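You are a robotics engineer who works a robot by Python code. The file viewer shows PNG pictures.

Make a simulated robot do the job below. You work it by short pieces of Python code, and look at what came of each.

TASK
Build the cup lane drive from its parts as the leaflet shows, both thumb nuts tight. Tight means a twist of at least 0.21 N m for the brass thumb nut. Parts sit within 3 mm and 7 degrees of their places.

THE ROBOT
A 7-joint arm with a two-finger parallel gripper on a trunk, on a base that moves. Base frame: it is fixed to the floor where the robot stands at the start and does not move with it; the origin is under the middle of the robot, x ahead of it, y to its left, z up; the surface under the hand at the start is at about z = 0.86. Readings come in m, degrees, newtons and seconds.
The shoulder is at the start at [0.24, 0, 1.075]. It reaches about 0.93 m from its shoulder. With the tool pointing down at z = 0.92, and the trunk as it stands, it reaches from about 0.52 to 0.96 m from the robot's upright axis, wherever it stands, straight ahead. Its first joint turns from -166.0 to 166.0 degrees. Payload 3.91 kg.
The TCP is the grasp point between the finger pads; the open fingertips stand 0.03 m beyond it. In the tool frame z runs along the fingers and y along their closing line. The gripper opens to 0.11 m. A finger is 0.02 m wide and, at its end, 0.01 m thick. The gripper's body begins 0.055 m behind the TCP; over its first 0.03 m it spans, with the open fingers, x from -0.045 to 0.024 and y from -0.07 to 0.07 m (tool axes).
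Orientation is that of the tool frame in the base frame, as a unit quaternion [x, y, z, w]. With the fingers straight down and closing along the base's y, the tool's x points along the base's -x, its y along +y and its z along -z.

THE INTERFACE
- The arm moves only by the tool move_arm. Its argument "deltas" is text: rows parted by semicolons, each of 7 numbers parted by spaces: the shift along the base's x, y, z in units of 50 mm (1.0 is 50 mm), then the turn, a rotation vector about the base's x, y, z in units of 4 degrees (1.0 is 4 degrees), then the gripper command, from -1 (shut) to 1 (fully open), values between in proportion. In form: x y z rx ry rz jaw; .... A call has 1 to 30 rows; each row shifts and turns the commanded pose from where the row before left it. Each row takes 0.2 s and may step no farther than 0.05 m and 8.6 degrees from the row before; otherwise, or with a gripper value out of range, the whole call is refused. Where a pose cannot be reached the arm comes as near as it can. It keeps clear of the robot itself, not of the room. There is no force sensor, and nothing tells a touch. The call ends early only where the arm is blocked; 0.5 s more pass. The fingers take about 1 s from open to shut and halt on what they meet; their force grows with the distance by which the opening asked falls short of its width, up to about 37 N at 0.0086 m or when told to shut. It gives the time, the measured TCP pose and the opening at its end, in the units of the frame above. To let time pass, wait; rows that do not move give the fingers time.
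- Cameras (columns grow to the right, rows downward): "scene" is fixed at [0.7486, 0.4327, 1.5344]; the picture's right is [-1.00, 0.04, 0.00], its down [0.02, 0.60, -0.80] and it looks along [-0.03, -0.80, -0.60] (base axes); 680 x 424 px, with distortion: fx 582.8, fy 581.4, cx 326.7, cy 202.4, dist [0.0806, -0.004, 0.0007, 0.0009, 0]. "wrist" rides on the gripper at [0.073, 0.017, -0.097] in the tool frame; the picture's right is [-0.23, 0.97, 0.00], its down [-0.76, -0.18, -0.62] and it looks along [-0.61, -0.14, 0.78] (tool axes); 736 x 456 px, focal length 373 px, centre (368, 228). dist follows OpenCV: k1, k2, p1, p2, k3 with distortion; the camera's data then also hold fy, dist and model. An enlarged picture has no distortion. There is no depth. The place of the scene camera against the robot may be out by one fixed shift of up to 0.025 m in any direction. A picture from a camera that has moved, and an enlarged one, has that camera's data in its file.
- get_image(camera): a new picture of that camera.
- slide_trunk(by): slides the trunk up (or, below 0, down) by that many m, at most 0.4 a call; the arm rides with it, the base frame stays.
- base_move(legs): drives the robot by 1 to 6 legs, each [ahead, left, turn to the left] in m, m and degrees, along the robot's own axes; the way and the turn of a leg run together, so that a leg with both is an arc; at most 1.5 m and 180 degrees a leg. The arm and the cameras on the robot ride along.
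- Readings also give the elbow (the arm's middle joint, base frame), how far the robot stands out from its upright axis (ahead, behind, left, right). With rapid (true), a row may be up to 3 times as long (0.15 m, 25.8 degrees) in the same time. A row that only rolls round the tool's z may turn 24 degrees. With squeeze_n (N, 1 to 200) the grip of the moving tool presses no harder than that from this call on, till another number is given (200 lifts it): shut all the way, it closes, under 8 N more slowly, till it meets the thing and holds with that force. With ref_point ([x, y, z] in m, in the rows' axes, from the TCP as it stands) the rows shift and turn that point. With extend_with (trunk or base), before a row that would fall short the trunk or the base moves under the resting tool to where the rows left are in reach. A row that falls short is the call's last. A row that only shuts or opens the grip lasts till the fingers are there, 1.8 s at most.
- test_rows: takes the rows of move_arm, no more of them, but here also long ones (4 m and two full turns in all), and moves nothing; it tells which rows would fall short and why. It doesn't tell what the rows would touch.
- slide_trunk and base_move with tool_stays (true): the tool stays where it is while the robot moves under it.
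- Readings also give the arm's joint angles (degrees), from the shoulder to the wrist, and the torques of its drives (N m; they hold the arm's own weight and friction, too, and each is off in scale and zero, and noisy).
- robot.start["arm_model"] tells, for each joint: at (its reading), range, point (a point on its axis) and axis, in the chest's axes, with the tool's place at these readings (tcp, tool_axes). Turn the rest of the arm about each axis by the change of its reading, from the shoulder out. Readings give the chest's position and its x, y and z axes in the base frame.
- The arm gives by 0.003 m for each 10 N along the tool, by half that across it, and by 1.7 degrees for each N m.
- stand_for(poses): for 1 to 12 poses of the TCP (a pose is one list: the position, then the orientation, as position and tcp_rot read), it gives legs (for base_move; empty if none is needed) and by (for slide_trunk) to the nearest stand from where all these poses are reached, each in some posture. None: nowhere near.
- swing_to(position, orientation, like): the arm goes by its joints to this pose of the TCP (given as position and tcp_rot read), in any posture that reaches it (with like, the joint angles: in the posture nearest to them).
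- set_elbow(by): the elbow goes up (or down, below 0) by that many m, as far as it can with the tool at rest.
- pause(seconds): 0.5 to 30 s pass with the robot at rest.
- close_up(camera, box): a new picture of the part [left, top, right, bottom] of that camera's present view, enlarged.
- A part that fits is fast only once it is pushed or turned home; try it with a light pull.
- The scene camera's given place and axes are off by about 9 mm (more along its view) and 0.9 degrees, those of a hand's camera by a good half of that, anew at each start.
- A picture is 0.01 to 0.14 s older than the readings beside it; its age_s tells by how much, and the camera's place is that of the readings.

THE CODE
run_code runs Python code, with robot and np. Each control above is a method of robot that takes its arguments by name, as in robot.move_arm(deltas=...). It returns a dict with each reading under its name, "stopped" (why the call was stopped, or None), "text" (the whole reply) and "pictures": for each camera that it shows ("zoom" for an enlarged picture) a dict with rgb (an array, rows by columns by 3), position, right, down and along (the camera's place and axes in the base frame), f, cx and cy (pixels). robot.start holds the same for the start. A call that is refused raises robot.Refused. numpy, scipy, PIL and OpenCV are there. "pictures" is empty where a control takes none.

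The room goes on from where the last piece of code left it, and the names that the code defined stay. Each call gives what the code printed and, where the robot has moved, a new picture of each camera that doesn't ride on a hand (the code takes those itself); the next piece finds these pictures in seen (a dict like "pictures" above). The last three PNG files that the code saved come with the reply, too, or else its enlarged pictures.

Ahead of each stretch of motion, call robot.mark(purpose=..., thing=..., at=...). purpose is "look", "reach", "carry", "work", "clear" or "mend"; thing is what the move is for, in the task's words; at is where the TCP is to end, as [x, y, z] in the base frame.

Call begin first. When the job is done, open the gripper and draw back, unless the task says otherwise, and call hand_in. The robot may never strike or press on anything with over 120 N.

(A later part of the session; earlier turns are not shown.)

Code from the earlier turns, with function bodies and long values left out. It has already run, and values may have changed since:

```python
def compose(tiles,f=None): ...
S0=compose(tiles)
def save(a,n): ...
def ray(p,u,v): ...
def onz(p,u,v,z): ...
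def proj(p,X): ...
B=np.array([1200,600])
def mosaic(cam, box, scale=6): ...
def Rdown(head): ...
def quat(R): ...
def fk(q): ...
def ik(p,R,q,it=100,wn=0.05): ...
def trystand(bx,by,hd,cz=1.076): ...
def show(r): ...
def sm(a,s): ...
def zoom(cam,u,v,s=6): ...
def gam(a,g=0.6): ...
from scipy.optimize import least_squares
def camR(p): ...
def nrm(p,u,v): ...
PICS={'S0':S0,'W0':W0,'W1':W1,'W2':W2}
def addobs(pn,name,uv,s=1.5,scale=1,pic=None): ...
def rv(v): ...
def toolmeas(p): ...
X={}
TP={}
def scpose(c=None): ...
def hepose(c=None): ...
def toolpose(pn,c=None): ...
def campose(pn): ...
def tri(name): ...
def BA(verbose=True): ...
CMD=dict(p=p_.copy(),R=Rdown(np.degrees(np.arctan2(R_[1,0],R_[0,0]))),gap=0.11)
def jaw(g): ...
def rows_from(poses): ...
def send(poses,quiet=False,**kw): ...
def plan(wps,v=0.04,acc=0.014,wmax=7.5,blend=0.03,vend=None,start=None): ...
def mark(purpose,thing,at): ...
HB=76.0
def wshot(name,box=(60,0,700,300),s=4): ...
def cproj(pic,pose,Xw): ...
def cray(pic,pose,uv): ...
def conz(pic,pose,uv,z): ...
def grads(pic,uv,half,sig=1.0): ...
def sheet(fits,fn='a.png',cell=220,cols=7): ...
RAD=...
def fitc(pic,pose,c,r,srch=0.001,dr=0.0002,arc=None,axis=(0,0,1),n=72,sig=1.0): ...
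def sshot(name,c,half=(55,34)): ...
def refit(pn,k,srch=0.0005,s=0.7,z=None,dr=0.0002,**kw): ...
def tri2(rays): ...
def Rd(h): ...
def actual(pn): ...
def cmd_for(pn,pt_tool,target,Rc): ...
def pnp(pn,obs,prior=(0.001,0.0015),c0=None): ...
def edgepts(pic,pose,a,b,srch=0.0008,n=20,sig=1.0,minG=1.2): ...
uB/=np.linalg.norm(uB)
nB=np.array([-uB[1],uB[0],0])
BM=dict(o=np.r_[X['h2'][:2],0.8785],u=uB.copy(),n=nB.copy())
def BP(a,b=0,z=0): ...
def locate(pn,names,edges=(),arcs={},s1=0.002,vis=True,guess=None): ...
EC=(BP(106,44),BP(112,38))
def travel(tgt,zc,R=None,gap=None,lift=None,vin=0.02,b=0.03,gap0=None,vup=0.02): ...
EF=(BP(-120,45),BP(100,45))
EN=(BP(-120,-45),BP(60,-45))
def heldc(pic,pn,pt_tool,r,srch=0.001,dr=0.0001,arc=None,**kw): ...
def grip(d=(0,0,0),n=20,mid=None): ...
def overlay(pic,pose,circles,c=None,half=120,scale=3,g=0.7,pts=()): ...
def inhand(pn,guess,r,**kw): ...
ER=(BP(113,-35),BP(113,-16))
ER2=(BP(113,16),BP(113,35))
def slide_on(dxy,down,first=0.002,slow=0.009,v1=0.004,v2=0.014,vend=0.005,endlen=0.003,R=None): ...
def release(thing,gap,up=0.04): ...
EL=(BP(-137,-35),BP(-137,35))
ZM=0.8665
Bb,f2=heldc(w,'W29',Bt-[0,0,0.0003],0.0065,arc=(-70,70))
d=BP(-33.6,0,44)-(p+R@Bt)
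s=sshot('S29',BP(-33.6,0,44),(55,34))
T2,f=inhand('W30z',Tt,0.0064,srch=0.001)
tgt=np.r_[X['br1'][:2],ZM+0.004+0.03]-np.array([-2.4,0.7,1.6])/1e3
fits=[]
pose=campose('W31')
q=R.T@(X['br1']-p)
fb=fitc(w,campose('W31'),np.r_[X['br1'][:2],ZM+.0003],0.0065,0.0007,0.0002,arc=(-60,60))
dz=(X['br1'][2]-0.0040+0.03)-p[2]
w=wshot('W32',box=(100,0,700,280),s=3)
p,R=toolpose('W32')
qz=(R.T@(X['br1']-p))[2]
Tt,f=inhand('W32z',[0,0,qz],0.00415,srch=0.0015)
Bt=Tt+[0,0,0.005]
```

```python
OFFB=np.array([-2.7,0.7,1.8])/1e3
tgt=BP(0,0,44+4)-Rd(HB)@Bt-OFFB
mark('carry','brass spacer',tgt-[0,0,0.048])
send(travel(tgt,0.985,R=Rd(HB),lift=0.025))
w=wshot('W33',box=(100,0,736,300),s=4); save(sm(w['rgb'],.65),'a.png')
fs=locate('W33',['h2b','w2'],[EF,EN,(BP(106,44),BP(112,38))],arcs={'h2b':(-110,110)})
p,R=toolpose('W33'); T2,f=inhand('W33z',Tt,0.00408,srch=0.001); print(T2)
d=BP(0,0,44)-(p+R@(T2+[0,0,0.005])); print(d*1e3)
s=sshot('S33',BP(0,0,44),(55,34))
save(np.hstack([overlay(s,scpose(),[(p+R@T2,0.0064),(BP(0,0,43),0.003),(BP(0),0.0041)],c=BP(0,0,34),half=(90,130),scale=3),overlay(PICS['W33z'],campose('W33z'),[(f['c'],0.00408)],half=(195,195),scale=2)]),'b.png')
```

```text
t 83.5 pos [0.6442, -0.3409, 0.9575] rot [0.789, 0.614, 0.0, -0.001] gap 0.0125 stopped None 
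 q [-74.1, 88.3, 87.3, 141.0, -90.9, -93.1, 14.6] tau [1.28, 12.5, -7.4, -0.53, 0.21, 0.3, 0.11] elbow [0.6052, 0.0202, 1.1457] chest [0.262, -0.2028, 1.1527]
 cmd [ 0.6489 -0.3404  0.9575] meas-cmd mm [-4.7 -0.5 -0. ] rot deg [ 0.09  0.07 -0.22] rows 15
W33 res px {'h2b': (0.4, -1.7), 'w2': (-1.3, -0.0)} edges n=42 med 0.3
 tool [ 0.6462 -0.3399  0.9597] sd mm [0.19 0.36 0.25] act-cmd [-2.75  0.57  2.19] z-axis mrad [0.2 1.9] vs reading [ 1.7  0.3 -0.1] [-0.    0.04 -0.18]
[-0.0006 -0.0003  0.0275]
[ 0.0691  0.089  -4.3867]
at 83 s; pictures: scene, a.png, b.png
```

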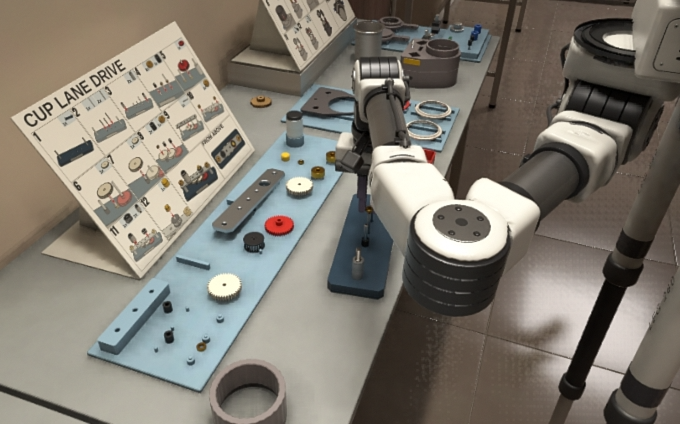

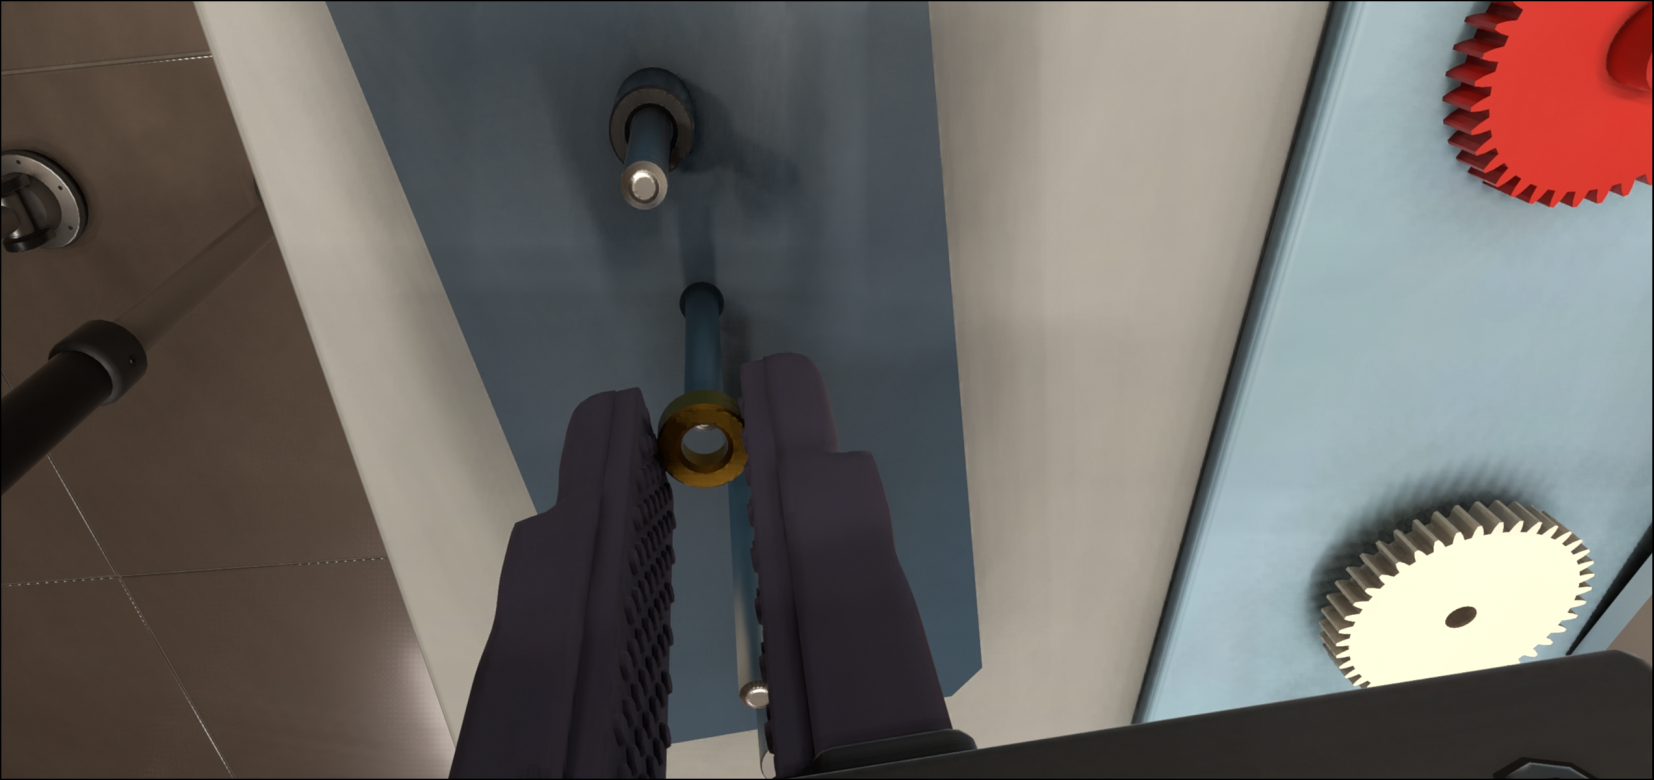

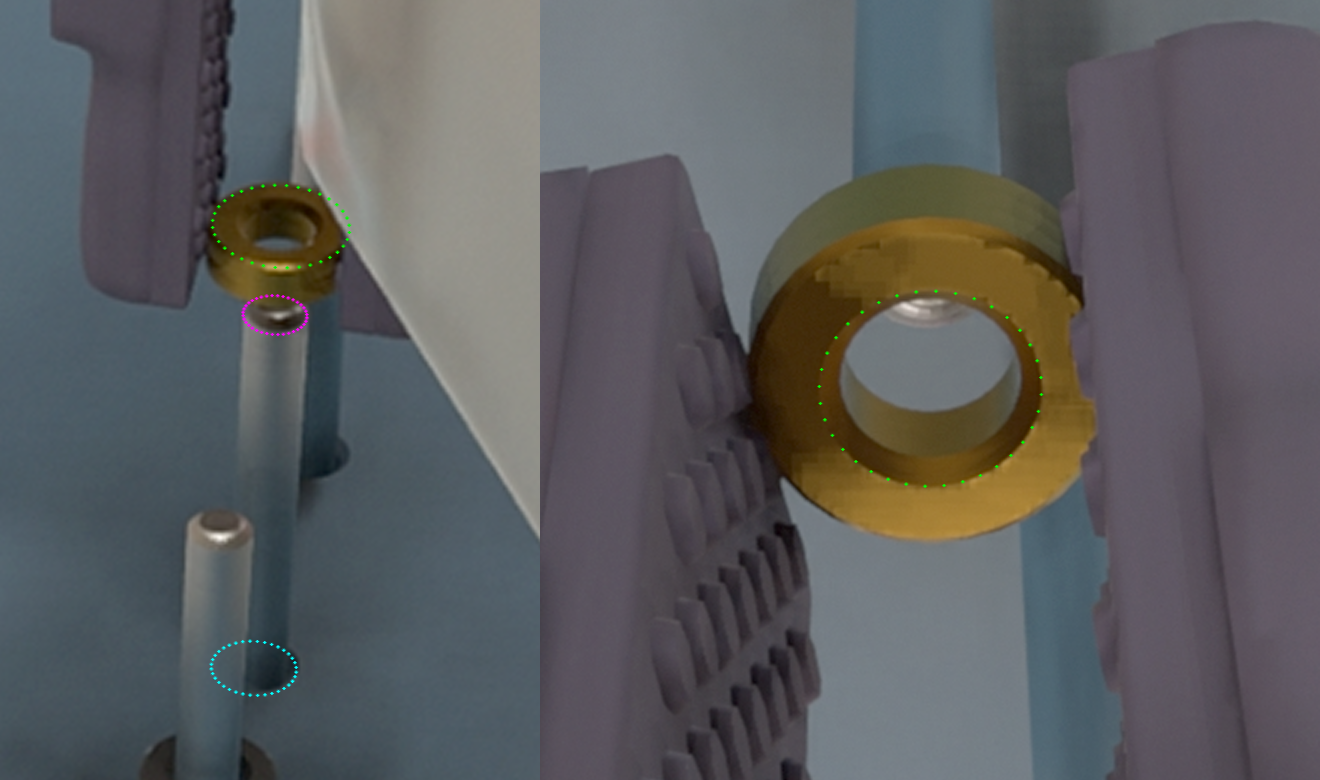

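```python
Bt=T2+[0,0,0.005]
send(slide_on(d,(p+R@Bt)[2]-BP(0)[2]+0.0002,slow=0.012))
w=wshot('W34',box=(160,0,736,300),s=3); save(sm(gam(w['rgb']),.8),'a.png')
X['t1']=BP(-33.6,0,43);X['t2']=BP(0,0,43);X['t3']=BP(33.6,0,69);RAD.update(t1=3,t2=3,t3=3)
fs=locate('W34',['t1','t2'],[EF,EN]); p,R=toolpose('W34');T3,f=inhand('W34z',Tt,0.00408,srch=0.001,arc=(-120,120)); print(T3,(p+R@Bt-BP(0))*1e3); sheet(fs,'b.png')
```

```text
t 85.5 pos [0.646, -0.3401, 0.9097] rot [0.789, 0.614, 0.0, -0.001] gap 0.0125 stopped None 
 q [-74.5, 84.9, 95.7, 140.6, -82.3, -90.4, 15.2] tau [0.31, 12.49, -7.22, 0.71, 0.08, 0.19, 0.15] elbow [0.6051, 0.0215, 1.1155] chest [0.262, -0.2028, 1.1527]
 cmd [ 0.649  -0.3404  0.909 ] meas-cmd mm [-3.   0.3  0.7] rot deg [ 0.09  0.07 -0.22] rows 9
W34 res px {'t1': (0.5, -0.4), 't2': (0.0, 6.2)} edges n=21 med 0.3
 tool [ 0.6463 -0.3394  0.9114] sd mm [0.07 0.12 0.2 ] act-cmd [-2.69  0.98  2.47] z-axis mrad [0.3 1.6] vs reading [ 0.2  0.6 -0.4] [-0.    0.06 -0.04]
[-0.0006 -0.0003  0.0275] [0.0641 0.3936 0.0842]
at 85 s; pictures: scene, a.png, b.png
```

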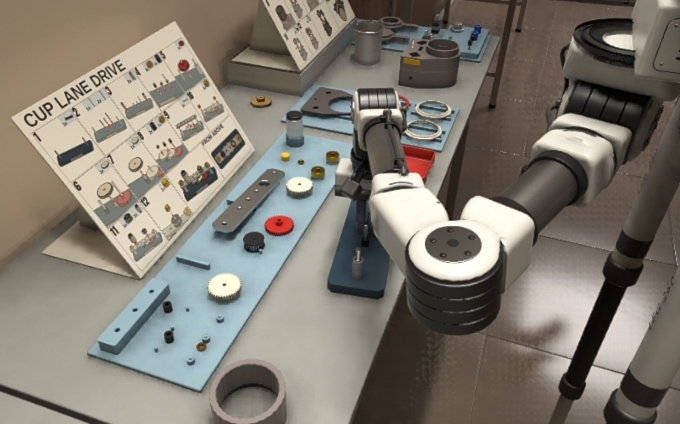

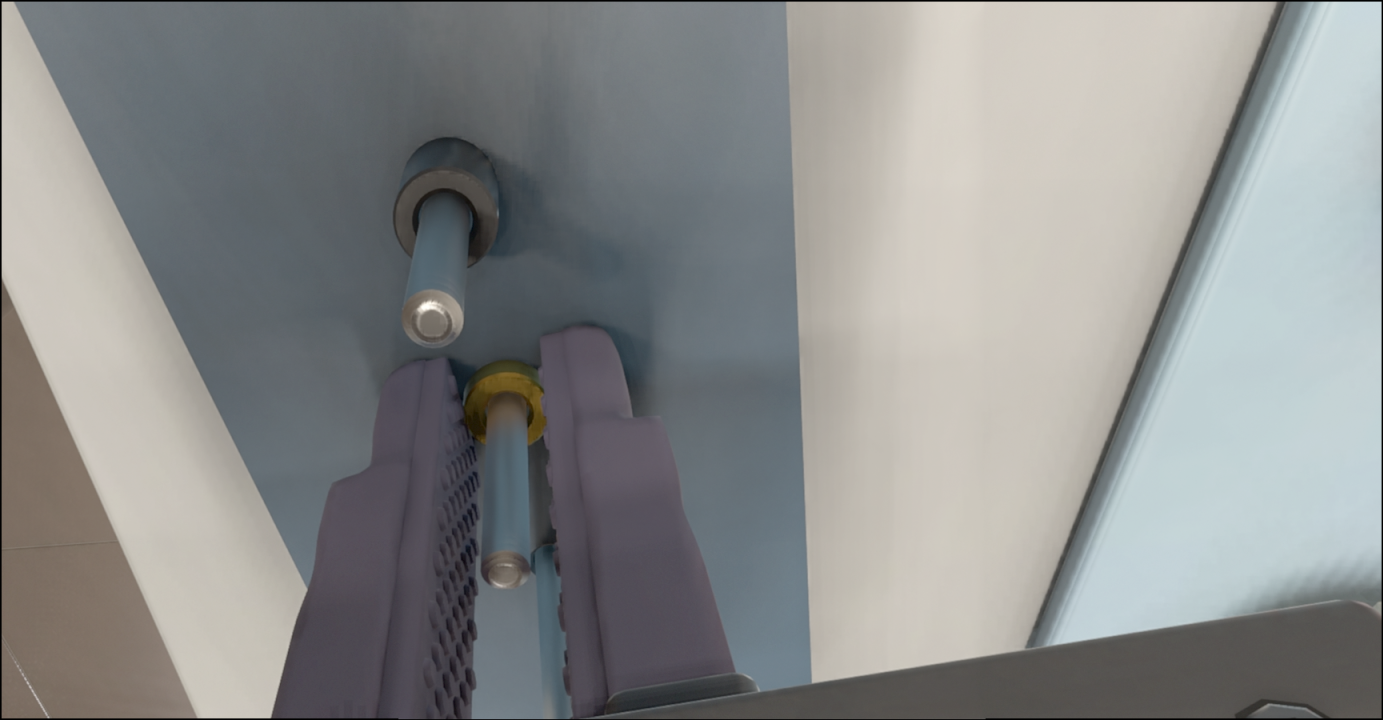

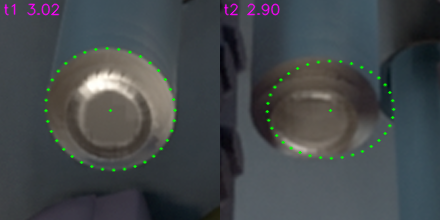

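```python
release('brass spacer',0.024)
tgt=np.r_[X['br3'][:2],ZM+0.003+0.03]-np.array([-3.1,0.9,1.2])/1e3
mark('reach','brass spacer',tgt)
send(travel(tgt,0.998,R=Rd(HB),gap=0.022,lift=0.046,vup=0.03,vin=0.018))
w=wshot('W35',box=(100,0,700,280),s=4); save(sm(w['rgb'],.68),'a.png')
```

```text
t 90.1 pos [0.7618, -0.5868, 0.8977] rot [0.789, 0.614, -0.001, -0.002] gap 0.0229 stopped None 
 q [-30.1, 85.9, 93.7, 95.3, -85.6, -86.8, 16.1] tau [0.69, 18.28, -9.36, 0.14, 0.18, 0.31, 0.15] elbow [0.7154, -0.2295, 1.1274] chest [0.2628, -0.2018, 1.1541]
 cmd [ 0.7655 -0.5862  0.8983] meas-cmd mm [-3.7 -0.6 -0.6] rot deg [ 0.11  0.23 -0.22] rows 18
at 90 s; pictures: scene, a.png
```

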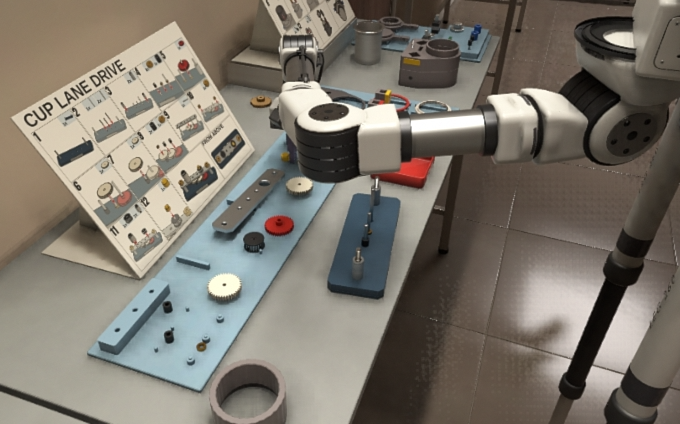

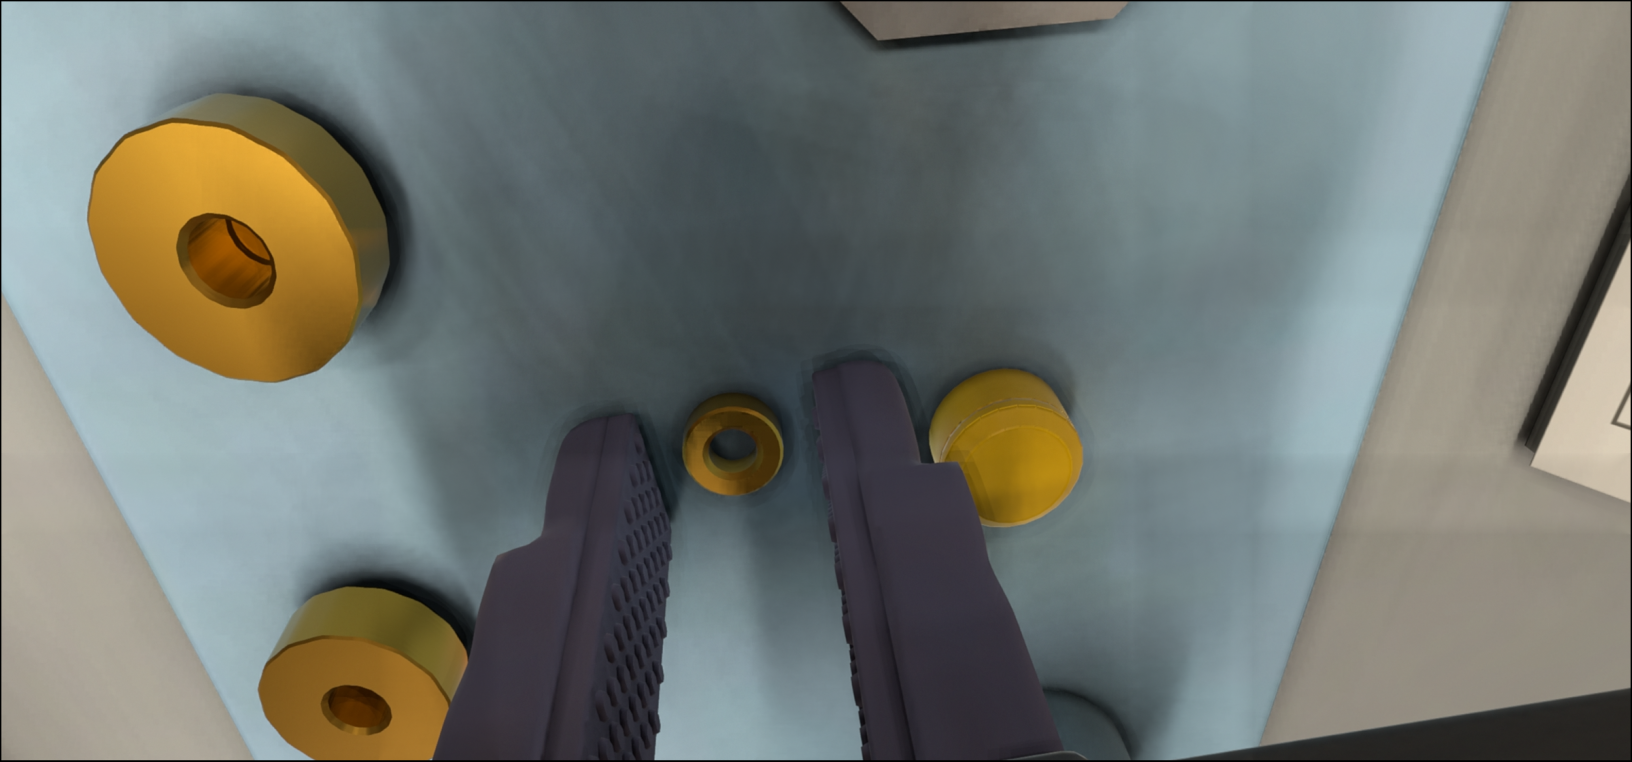

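```python
for k,uv in dict(br3=(732,453),n1=(227,261),n2=(356,710),cap=(1013,470),plc1=(878,40),plc2=(1114,18)).items(): addobs('W35',k,uv,2,.68)
addobs('S0','plc1',B+[479,417],3);addobs('S0','plc2',B+[408,405],3)
BA(False); fits=[]; pose=campose('W35')
for k,r_ in [('br3',4.08),('n1',5.09),('n2',5.09)]:
    f=fitc(w,pose,X[k],r_/1e3,0.0005,0.0002); addobs('W35',k,f['uv'],1); fits.append((k,f))
refit('W35','cap',s=1,arc=(-110,110))
BA(False)
p,R=toolpose('W35'); print('act-cmd',(p-CMD['p'])*1e3,R[:,2],p); q=R.T@(X['br3']-p); print(q,{k:X[k] for k in ['br3','n1','n2','cap','plc1','plc2']})
assert np.abs(q[:2]).max()<0.003
dz=(X['br3'][2]-0.0040+0.03)-p[2]; print(dz); assert -0.004<dz<0.001
def grip(d=(0,0,0),n=20):
    ps=[];pp=CMD['p']
    if np.linalg.norm(d)>0.0003: pp=CMD['p']+np.array(d); ps+=[(pp,CMD['R'],CMD['gap'])]*(2 if abs(d[2])>0.0005 else 1)
    ps.append((pp,CMD['R'],0.0)); return send(ps,squeeze_n=n)
grip(R@np.r_[q[0] if abs(q[0])>0.001 else 0,q[1],0]+[0,0,dz],15)
w=wshot('W36',box=(60,0,500,300),s=3); RAD.update(n1=5.09,n2=5.09); fs=locate('W36',['n1','n2','cap'],arcs={'cap':(-110,110)}); p,R=toolpose('W36'); qz=(R.T@(X['br3']-p))[2]
Tt,f=inhand('W36z',[0,0,qz],0.00408,srch=0.0015); print(Tt); Bt=Tt+[0,0,0.005]; fits.append(('held',f)); sheet(fits,'b.png',cell=250)
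assert Tt[2]<0.028
OFFB=np.array([-2.7,0.7,2.1])/1e3
tgt=BP(33.6,0,70+4)-Rd(HB)@Bt-OFFB
mark('carry','brass spacer',tgt-[0,0,0.074])
send(travel(tgt,1.005,R=Rd(HB),lift=0.02))
w=wshot('W37',box=(100,0,736,300),s=4); save(sm(w['rgb'],.65),'a.png')
fs=locate('W37',['h3b','w2','n1','t2'],[EF,EN,ER,ER2],arcs={'h3b':(-110,110)})
p,R=toolpose('W37'); T2,f=inhand('W37z',Tt,0.00408,srch=0.001); print(T2)
d=BP(33.6,0,70)-(p+R@(T2+[0,0,0.005])); print(d*1e3)
save(overlay(PICS['W37z'],campose('W37'),[(p+R@T2,0.00408),(BP(33.6,0,69),0.003),(BP(33.6),0.0041)],half=(200,220),scale=2),'c.png')
```

```text
act-cmd [-2.7679 -0.6108  1.3305] [-0.0008  0.0018 -1.    ] [ 0.7628 -0.5869  0.8996]
[ 0.0013 -0.0006  0.0284] {'br3': array([ 0.7624, -0.5854,  0.8712]), 'n1': array([ 0.7283, -0.5338,  0.8831]), 'n2': array([ 0.6968, -0.5915,  0.8832]), 'cap': array([ 0.7951, -0.6008,  0.8792]), 'plc1': array([ 0.7985, -0.5487,  0.8732]), 'plc2': array([ 0.8208, -0.5583,  0.8723])}
-0.0024393771863810976
t 91.9 pos [0.7609, -0.5869, 0.8973] rot [0.788, 0.616, 0.001, 0.0] gap 0.013 stopped None 
 q [-30.4, 85.7, 93.7, 95.6, -85.4, -86.7, 15.7] tau [0.86, 17.6, -8.58, -0.44, 0.1, 0.16, 0.15] elbow [0.7145, -0.2262, 1.1246] chest [0.2626, -0.2017, 1.1541]
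 cmd [ 0.7652 -0.5848  0.8959] meas-cmd mm [-4.3 -2.1  1.4] rot deg [ 0.07 -0.09  0.03] rows 3
W36 res px {'n1': (0.4, 0.0), 'n2': (-0.3, 1.5), 'cap': (-0.2, -1.5)} edges n=0 med 0.0
 tool [ 0.7625 -0.5854  0.8981] sd mm [0.12 0.11 0.21] act-cmd [-2.74 -0.63  2.19] z-axis mrad [-0.1  0.4] vs reading [-0.7  0.5 -0.6] [-0.    0.06  0.04]
[ 0.0002 -0.0003  0.0269]
t 94.9 pos [0.6369, -0.3727, 0.9831] rot [0.788, 0.616, 0.0, -0.001] gap 0.0129 stopped None 
 q [-67.3, 90.0, 83.0, 139.9, -95.4, -94.6, 8.4] tau [0.91, 12.64, -7.28, -0.77, 0.19, 0.28, 0.12] elbow [0.636, -0.0119, 1.1583] chest [0.2635, -0.2022, 1.1536]
 cmd [ 0.6405 -0.3738  0.9826] meas-cmd mm [-3.6  1.1  0.5] rot deg [0.09 0.07 0.03] rows 13
W37 res px {'h3b': (-0.5, -5.7), 'w2': (0.3, 0.0), 'n1': (-0.1, -0.0), 't2': (6.6, 0.8)} edges n=39 med 0.5
 tool [ 0.6369 -0.3734  0.985 ] sd mm [0.16 0.19 0.29] act-cmd [-3.64  0.32  2.43] z-axis mrad [0.6 7.1] vs reading [ 0.6 -0.9 -0. ] [ 0.27 -0.03  0.  ]
[ 0.0002 -0.0003  0.0269]
[ 0.9284  0.1344 -4.3337]
at 95 s; pictures: scene, b.png, a.png, c.png
```

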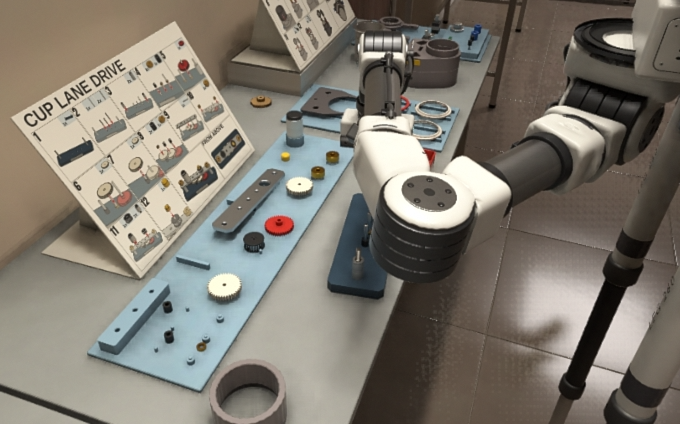

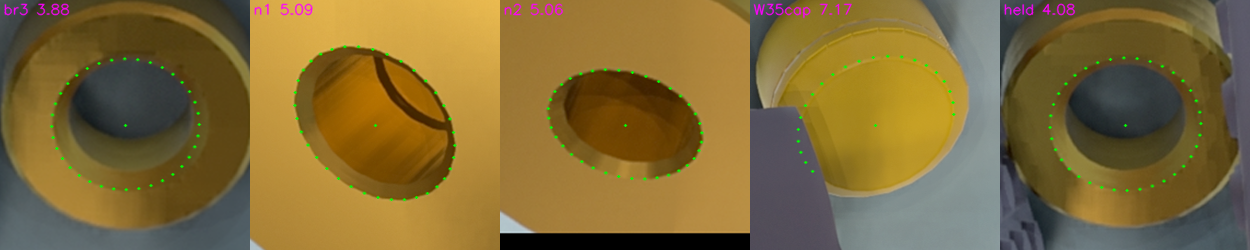

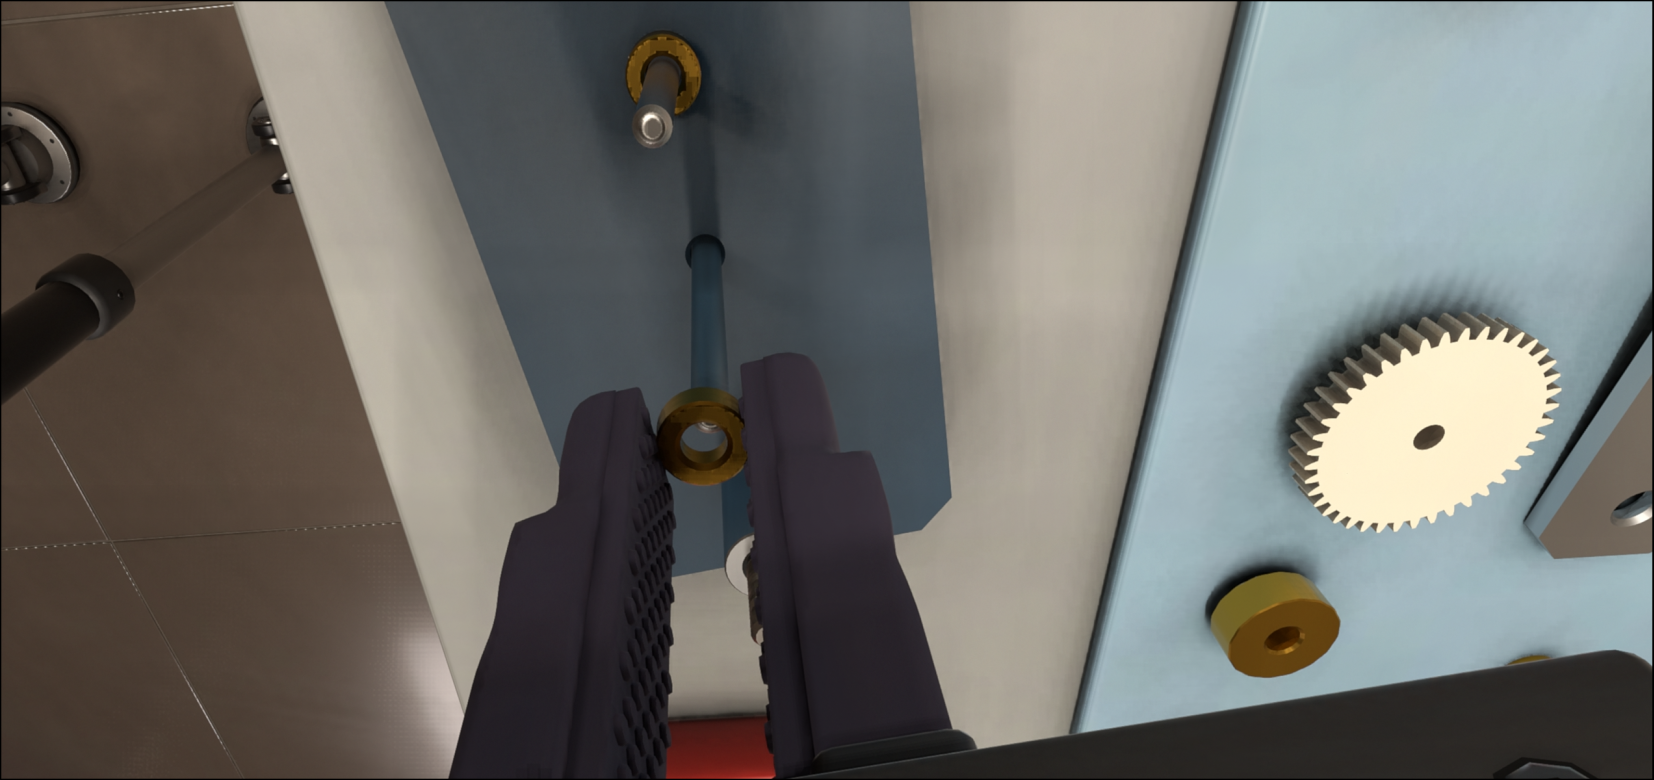

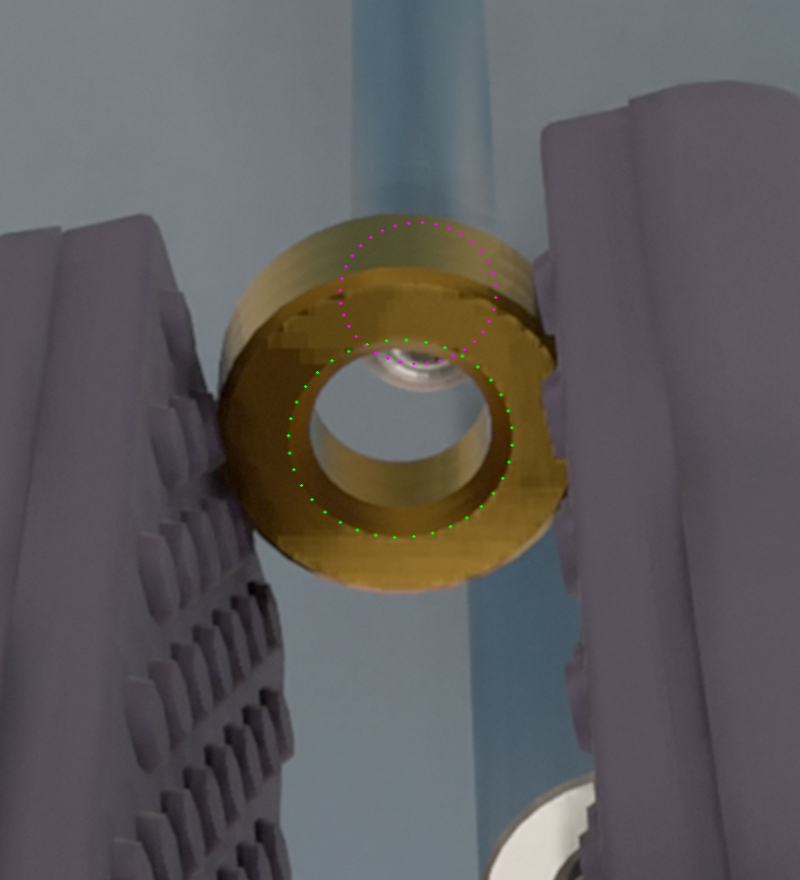

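```python
sheet(fs,'b.png',cell=250)
TP['W37']=np.zeros(6); fs=locate('W37',['h3b','t2'],[EF,EN,ER,ER2,EC],arcs={'h3b':(-110,110)})
p,R=toolpose('W37'); d=BP(33.6,0,70)-(p+R@(T2+[0,0,0.005])); print(d*1e3)
for k in ['w2','n1']: 
    f=fitc(w,campose('W37'),X[k],RAD[k]/1e3,0.0015); print(k,(f['c']-X[k])*1e3); fs.append((k,f))
f=fitc(w,campose('W37'),X['n1'],0.01395,0.0015); print((f['c']-X['n1'])*1e3); fs.append(('n1o',f))
sheet(fs,'b.png',cell=250)
s=sshot('S37',BP(-100,0,10),(55,34))
for nm,(a,b) in dict(EF=(BP(-125,45),BP(-40,45)),EL=EL).items():
    e1=edgepts(s,scpose(),a,b,0.0015);e0=edgepts(S0,scpose(),a,b,0.0015)
    f_=lambda pic,e:np.median([[(conz(pic,scpose(),q,BM['o'][2])-BM['o'])@v for v in (uB,nB)] for q in e],axis=0)*1e3
    print(nm,f_(s,e1),f_(S0,e0))
print(fitc(s,scpose(),X['stL'],0.003,0.001)['c']-X['stL'],fitc(S0,scpose(),X['stL'],0.003,0.001)['c']-X['stL'])
save(overlay(PICS['W37z'],campose('W37'),[(p+R@T2,0.00408),(BP(33.6,0,69),0.003),(BP(33.6),0.0041)],half=(200,220),scale=2),'c.png')
```

```text
W37 res px {'h3b': (-0.4, -5.6), 't2': (6.2, 0.5)} edges n=59 med 0.3
 tool [ 0.6369 -0.3735  0.9849] sd mm [0.19 0.2  0.33] act-cmd [-3.6   0.23  2.33] z-axis mrad [-0.1  7.7] vs reading [ 0.7 -1.  -0.1] [ 0.3   0.01 -0.02]
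[ 0.9117  0.2074 -4.2296]
w2 [-0.2315  0.16    0.    ]
n1 [-0.1544  0.2066  0.    ]
[-0.2765  0.7684  0.    ]
EF [-82.5496  44.7712] [-82.5564  44.7345]
EL [-136.451     0.0356] [-136.4396    0.0365]
[-0.0004 -0.0006  0.    ] [-0.0004 -0.0007  0.    ]
at 95 s; pictures: b.png, c.png
```

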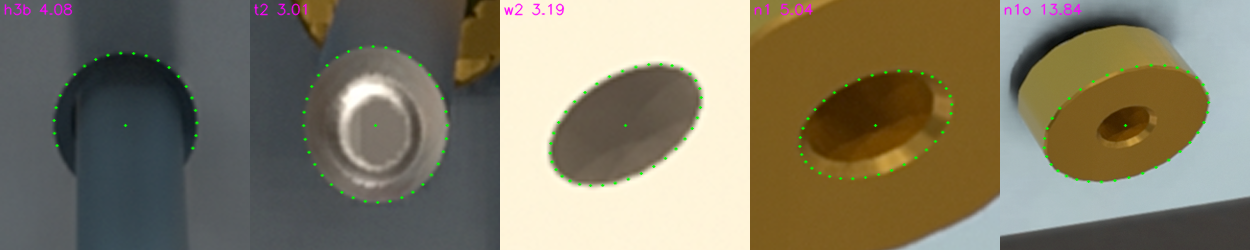

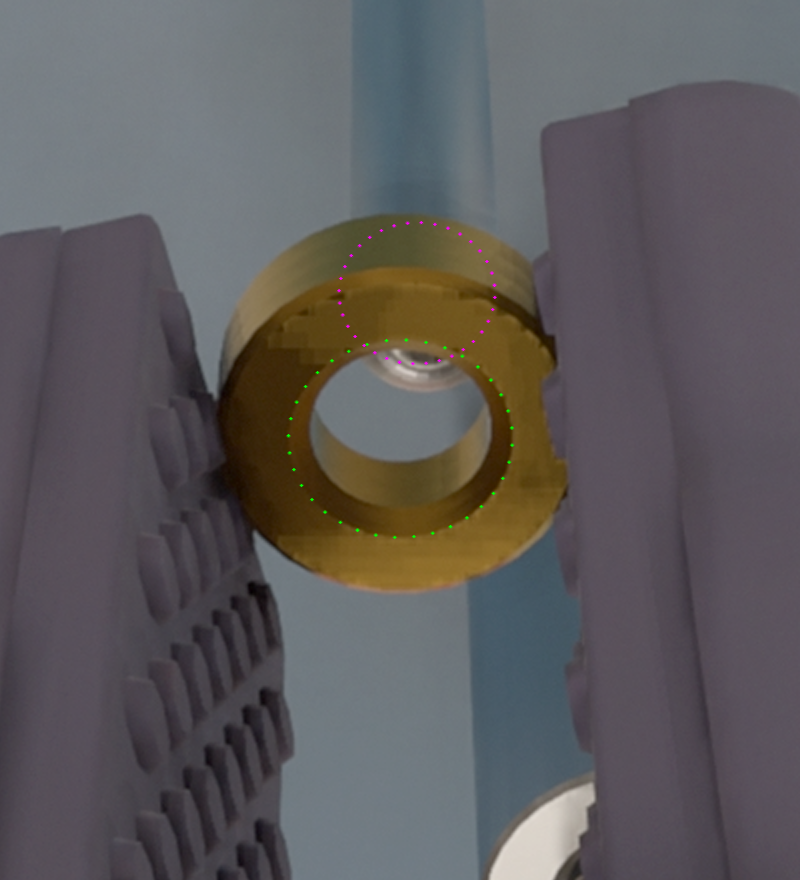

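```python
d=X['h3']-X['h2']
BM['o']=X['h2'].copy(); print(X['h2'],X['h3'],X['stR'])
def bcoord(P): q=np.asarray(P)-BM['o']; return np.stack([q@BM['u'],q@BM['n'],q[...,2]],-1)*1e3
def edgecheck():
  for pn in ['S0','W1','W2','W5','W6','W21','W25']:
    for nm,(a,b) in dict(F=(BP(-125,45),BP(100,45)),N=(BP(-125,-45),BP(100,-45)),L=(BP(-137,-35),BP(-137,35)),R=(BP(113,-35),BP(113,35))).items():
        e=edgepts(PICS[pn],campose(pn),a,b,0.0012,n=30)
        if len(e)>5:
            q=bcoord(np.array([conz(PICS[pn],campose(pn),u,BM['o'][2]) for u in e])); i,j=(0,1) if nm in 'FN' else (1,0)
            o=least_squares(lambda x:x[0]+x[1]*q[:,i]/100-q[:,j],[np.median(q[:,j]),0],loss='cauchy',f_scale=0.1)
            print(pn,nm,len(e),'at mid %.2f'%(o.x[0]+o.x[1]*np.median(q[:,i])/100),'mid %.0f'%np.median(q[:,i]),'slope/100 %.2f'%o.x[1])
edgecheck()
print(bcoord(X['h3']),bcoord(X['stR']),bcoord(fitc(S0,scpose(),BP(-112,0,58.4),0.003,0.001)['c']))
```

```text
[ 0.6455 -0.3405  0.8788] [ 0.6374 -0.3732  0.8789] [ 0.6244 -0.426   0.9372]
S0 F 30 at mid 44.98 mid -12 slope/100 0.10
S0 N 26 at mid -45.52 mid 3 slope/100 0.12
S0 L 30 at mid -136.88 mid 0 slope/100 -0.21
S0 R 28 at mid 112.67 mid -2 slope/100 -0.20
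W1 F 22 at mid 45.08 mid 19 slope/100 0.10
W1 R 15 at mid 112.79 mid 18 slope/100 -0.27
W2 F 13 at mid 45.14 mid 53 slope/100 0.13
W2 R 23 at mid 113.07 mid 8 slope/100 -0.30
W5 F 13 at mid 44.99 mid 53 slope/100 0.04
W5 N 15 at mid -44.87 mid 38 slope/100 0.13
W5 R 10 at mid 112.71 mid 24 slope/100 -0.01
W6 F 13 at mid 44.99 mid 53 slope/100 0.06
W6 N 13 at mid -44.85 mid 30 slope/100 0.17
W6 R 11 at mid 112.67 mid 23 slope/100 -0.15
W21 F 6 at mid 44.93 mid 81 slope/100 0.16
W21 N 9 at mid -45.02 mid 69 slope/100 0.21
W21 R 21 at mid 113.06 mid 11 slope/100 -0.21
W25 F 22 at mid 44.59 mid -44 slope/100 0.21
W25 N 18 at mid -45.31 mid -40 slope/100 0.26
W25 L 30 at mid -137.13 mid -0 slope/100 -0.18
[33.6737  0.0817  0.0685] [88.1045  0.2266 58.3692] [-111.8152   -0.0923   58.4   ]
at 95 s; pictures: none, as the robot has not moved
```

```python
uB=rv([0,0,0.0016])@uB; nB=np.array([-uB[1],uB[0],0]); BM.update(u=uB,n=nB)
def anchor():
    global EF,EN,ER,ER2,EC,EL
    BM['o']=X['h2'].copy()
    EF=(BP(-125,45),BP(100,45));EN=(BP(-125,-45),BP(100,-45));ER=(BP(112.9,-35),BP(112.9,-16));ER2=(BP(112.9,16),BP(112.9,35));EC=(BP(106,43.9),BP(112,37.9));EL=(BP(-137,-35),BP(-137,35))
    X.update(h1b=BP(-33.6),h2b=BP(0),h3b=BP(33.6),t1=BP(-33.6,0,43),t2=BP(0,0,43),t3=BP(33.6,0,69),stL=BP(-112,0,58.4)); RAD['h1b']=4.1
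anchor()
TP['W37']=np.zeros(6); fs=locate('W37',['h3b','w2','n1'],[EF,EN,ER,ER2,EC],arcs={'h3b':(-110,110)})
p,R=toolpose('W37'); pose=campose('W37')
print('t2',bcoord(fitc(w,pose,X['t2'],0.003,0.001)['c']))
f3=fitc(PICS['W37z'],pose,X['t3']+uB*0.0004,0.003,0.0008,0,arc=(140,220)); print('t3',bcoord(f3['c']))
d=BP(33.6,0,70)-(p+R@(T2+[0,0,0.005])); print(d*1e3, (f3['c']-(p+R@(T2+[0,0,0.005])))*1e3)
save(overlay(PICS['W37z'],campose('W37'),[(p+R@T2,0.00408),(BP(33.6,0,69),0.003),(f3['c'],0.003)],half=(200,220),scale=2),'c.png')
```

```text
W37 res px {'h3b': (-0.4, -1.9), 'w2': (-0.2, -0.0), 'n1': (-1.2, -1.4)} edges n=59 med 0.3
 tool [ 0.6371 -0.3729  0.985 ] sd mm [0.28 0.28 0.26] act-cmd [-3.41  0.85  2.45] z-axis mrad [-1.8  3. ] vs reading [ 0.9 -0.4 -0. ] [ 0.03  0.11 -0.  ]
t2 [-0.9239 -0.3837 43.    ]
t3 [33.1861 -0.3916 69.    ]
[ 0.5555 -0.6115 -4.3062] [ 0.2752 -0.1154 -5.3062]
at 95 s; pictures: c.png
```

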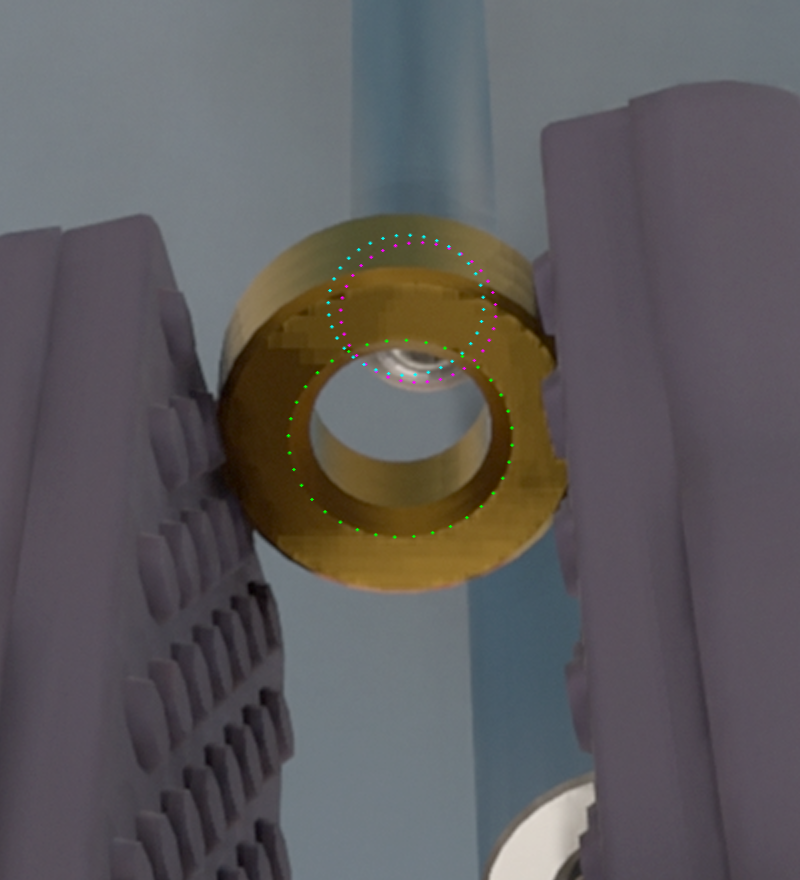

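```python
Bt=T2+[0,0,0.005]
send(slide_on(d+uB*0.0001,(p+R@Bt)[2]-BP(0)[2]+0.0002,slow=0.012,v2=0.016))
w=wshot('W38',box=(160,0,736,300),s=3); save(sm(gam(w['rgb']),.8),'a.png')
X['s2']=BP(0,0,5);RAD['s2']=6.45
fs=locate('W38',['s2'],[EF,EN,EC],arcs={'s2':(-130,130)}); p,R=toolpose('W38');T3,f=inhand('W38z',Tt,0.00408,srch=0.001,arc=(-120,120)); print(T3,(p+R@Bt-BP(33.6))*1e3)
```

```text
t 97.0 pos [0.6389, -0.374, 0.9109] rot [0.788, 0.616, 0.001, 0.0] gap 0.0129 stopped None 
 q [-67.7, 83.9, 97.1, 139.4, -80.6, -90.1, 9.1] tau [0.7, 12.05, -6.11, 0.72, 0.25, 0.44, 0.14] elbow [0.6312, -0.0134, 1.1193] chest [0.2618, -0.2028, 1.1626]
 cmd [ 0.6411 -0.3745  0.9081] meas-cmd mm [-2.2  0.5  2.8] rot deg [ 0.07 -0.09  0.03] rows 10
W38 res px {'s2': (-2.6, 1.0)} edges n=38 med 0.5
 tool [ 0.6377 -0.3746  0.9113] sd mm [0.11 0.2  0.18] act-cmd [-3.36 -0.1   3.24] z-axis mrad [1.4 3.3] vs reading [ 0.6 -0.8 -0. ] [ 0.08 -0.01  0.02]
[ 0.0002 -0.0003  0.0269] [ 0.1235 -1.0349  0.5877]
at 97 s; pictures: scene, a.png
```

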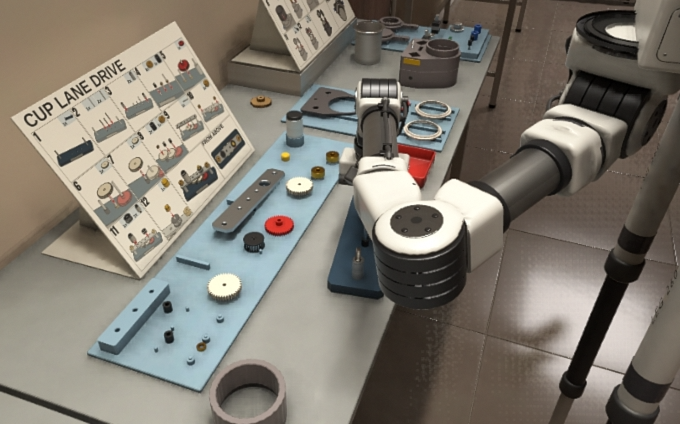

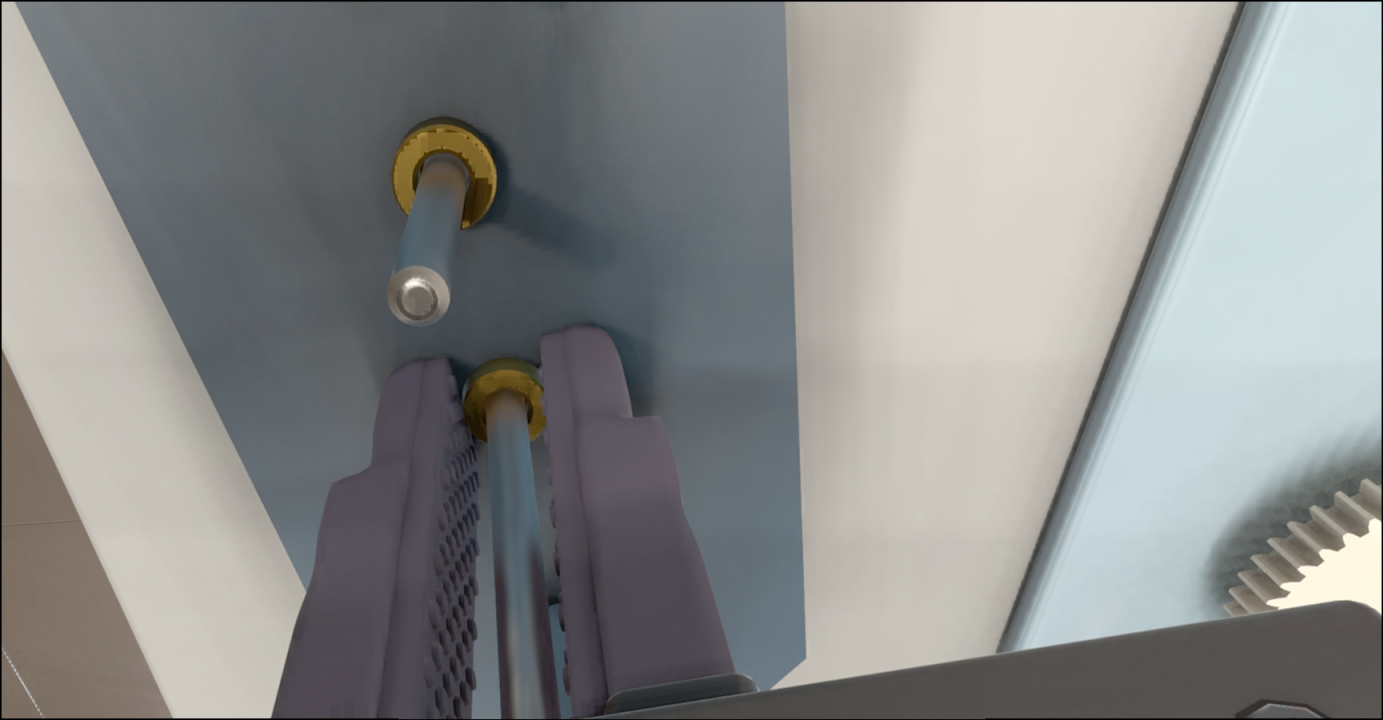

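```python
release('brass spacer',0.026)
w=wshot('W39',box=(160,0,736,340),s=3); 
X['s3']=BP(33.6,0,5);RAD['s3']=6.45
fs=locate('W39',['s2','s3'],[EF,EN,EC],arcs={'s2':(-130,130),'s3':(-130,130)}); pose=campose('W39')
save(overlay(w,pose,[(X['s3'],0.0065),(X['s2'],0.0065),(X['t2'],0.003),(BP(33.6,0,30),0.003),(BP(33.6,0,60),0.003)],c=BP(33.6,0,15),half=(250,450),scale=1.2),'a.png')
print('t2',bcoord(fitc(w,pose,X['t2'],0.003,0.002)['c']))
```

```text
W39 res px {'s2': (-3.8, 1.2), 's3': (-5.6, -0.4)} edges n=26 med 1.0
 tool [ 0.638  -0.3741  0.911 ] sd mm [0.11 0.18 0.2 ] act-cmd [-3.06  0.35  2.92] z-axis mrad [1.9 1.7] vs reading [ 0.9 -0.5 -0.3] [ 0.02 -0.02 -0.01]
t2 [ 0.6432 -0.1204 43.    ]
at 98 s; pictures: scene, a.png
```

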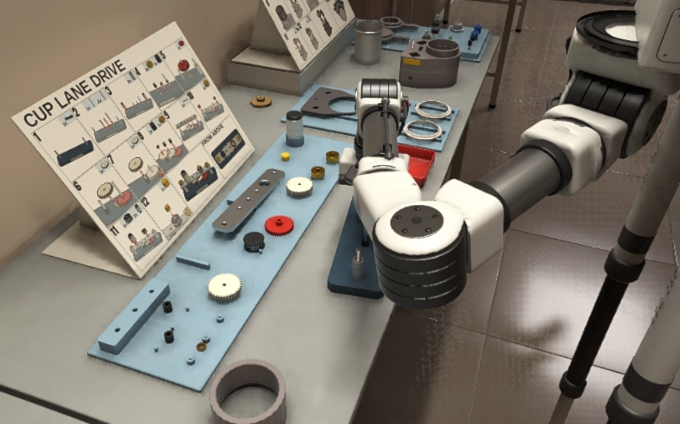

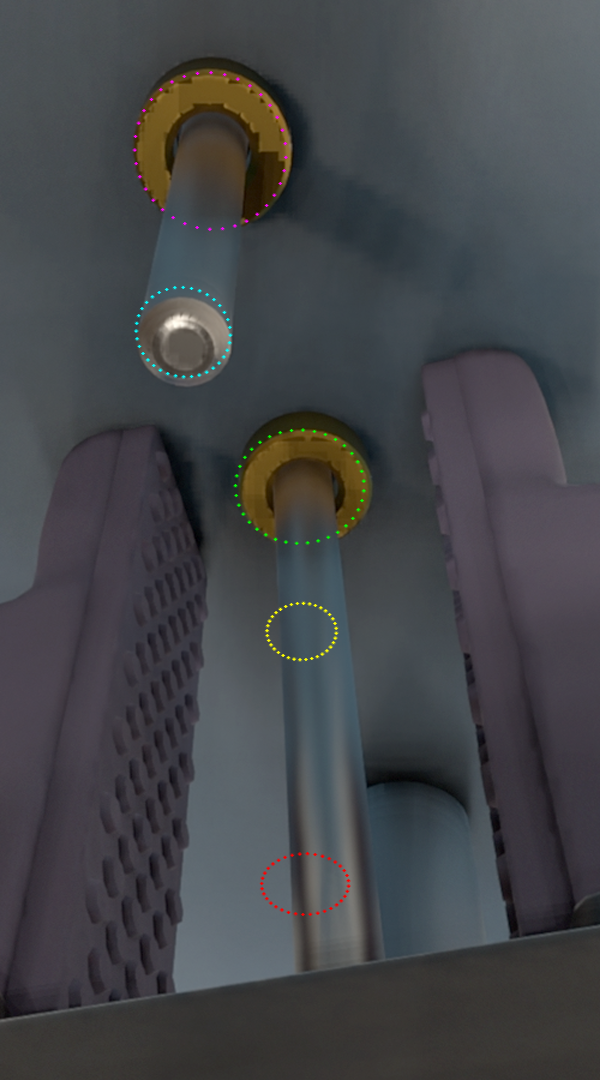

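```python
tg=CMD['p']+[0,0,0.088]
mark('clear','brass spacer',tg)
send(plan([dict(p=tg)],v=0.03))
w=wshot('W40',box=(160,0,736,300),s=4); save(sm(gam(w['rgb'],.8),.7),'a.png')
fs=locate('W40',['s2','s3','w2','n1'],[EF,EN,EC,ER,ER2],arcs={'s2':(-130,130),'s3':(-110,110)}); pose=campose('W40')
for k in ['t2','t3']:
    f=fitc(w,pose,X[k],0.003,0.003); fs.append((k,f)); print(k,bcoord(f['c']),f['r'])
sheet(fs,'b.png')
```

```text
t 99.4 pos [0.6358, -0.3744, 0.9967] rot [0.788, 0.616, 0.001, 0.0] gap 0.0256 stopped None 
 q [-67.0, 89.2, 82.2, 139.8, -95.4, -95.6, 8.3] tau [0.68, 13.02, -7.36, -1.43, 0.07, 0.15, 0.17] elbow [0.6385, -0.0128, 1.1666] chest [0.2635, -0.2034, 1.1632]
 cmd [ 0.6411 -0.3745  0.9961] meas-cmd mm [-5.3  0.1  0.6] rot deg [ 0.07 -0.09  0.03] rows 6
W40 res px {'s2': (-2.4, 3.3), 's3': (-3.8, -2.0), 'w2': (0.2, 0.3), 'n1': (-1.0, -1.1)} edges n=39 med 0.3
 tool [ 0.6373 -0.3737  0.9983] sd mm [0.21 0.27 0.27] act-cmd [-3.79  0.72  2.2 ] z-axis mrad [-0.9  1.8] vs reading [ 0.8  0.  -1.6] [ 0.03  0.01 -0.01]
t2 [ 0.2624  0.0335 43.    ] 0.0029898038435975218
t3 [34.8182  2.2063 69.    ] 0.003001704420507414
at 99 s; pictures: scene, a.png, b.png
```

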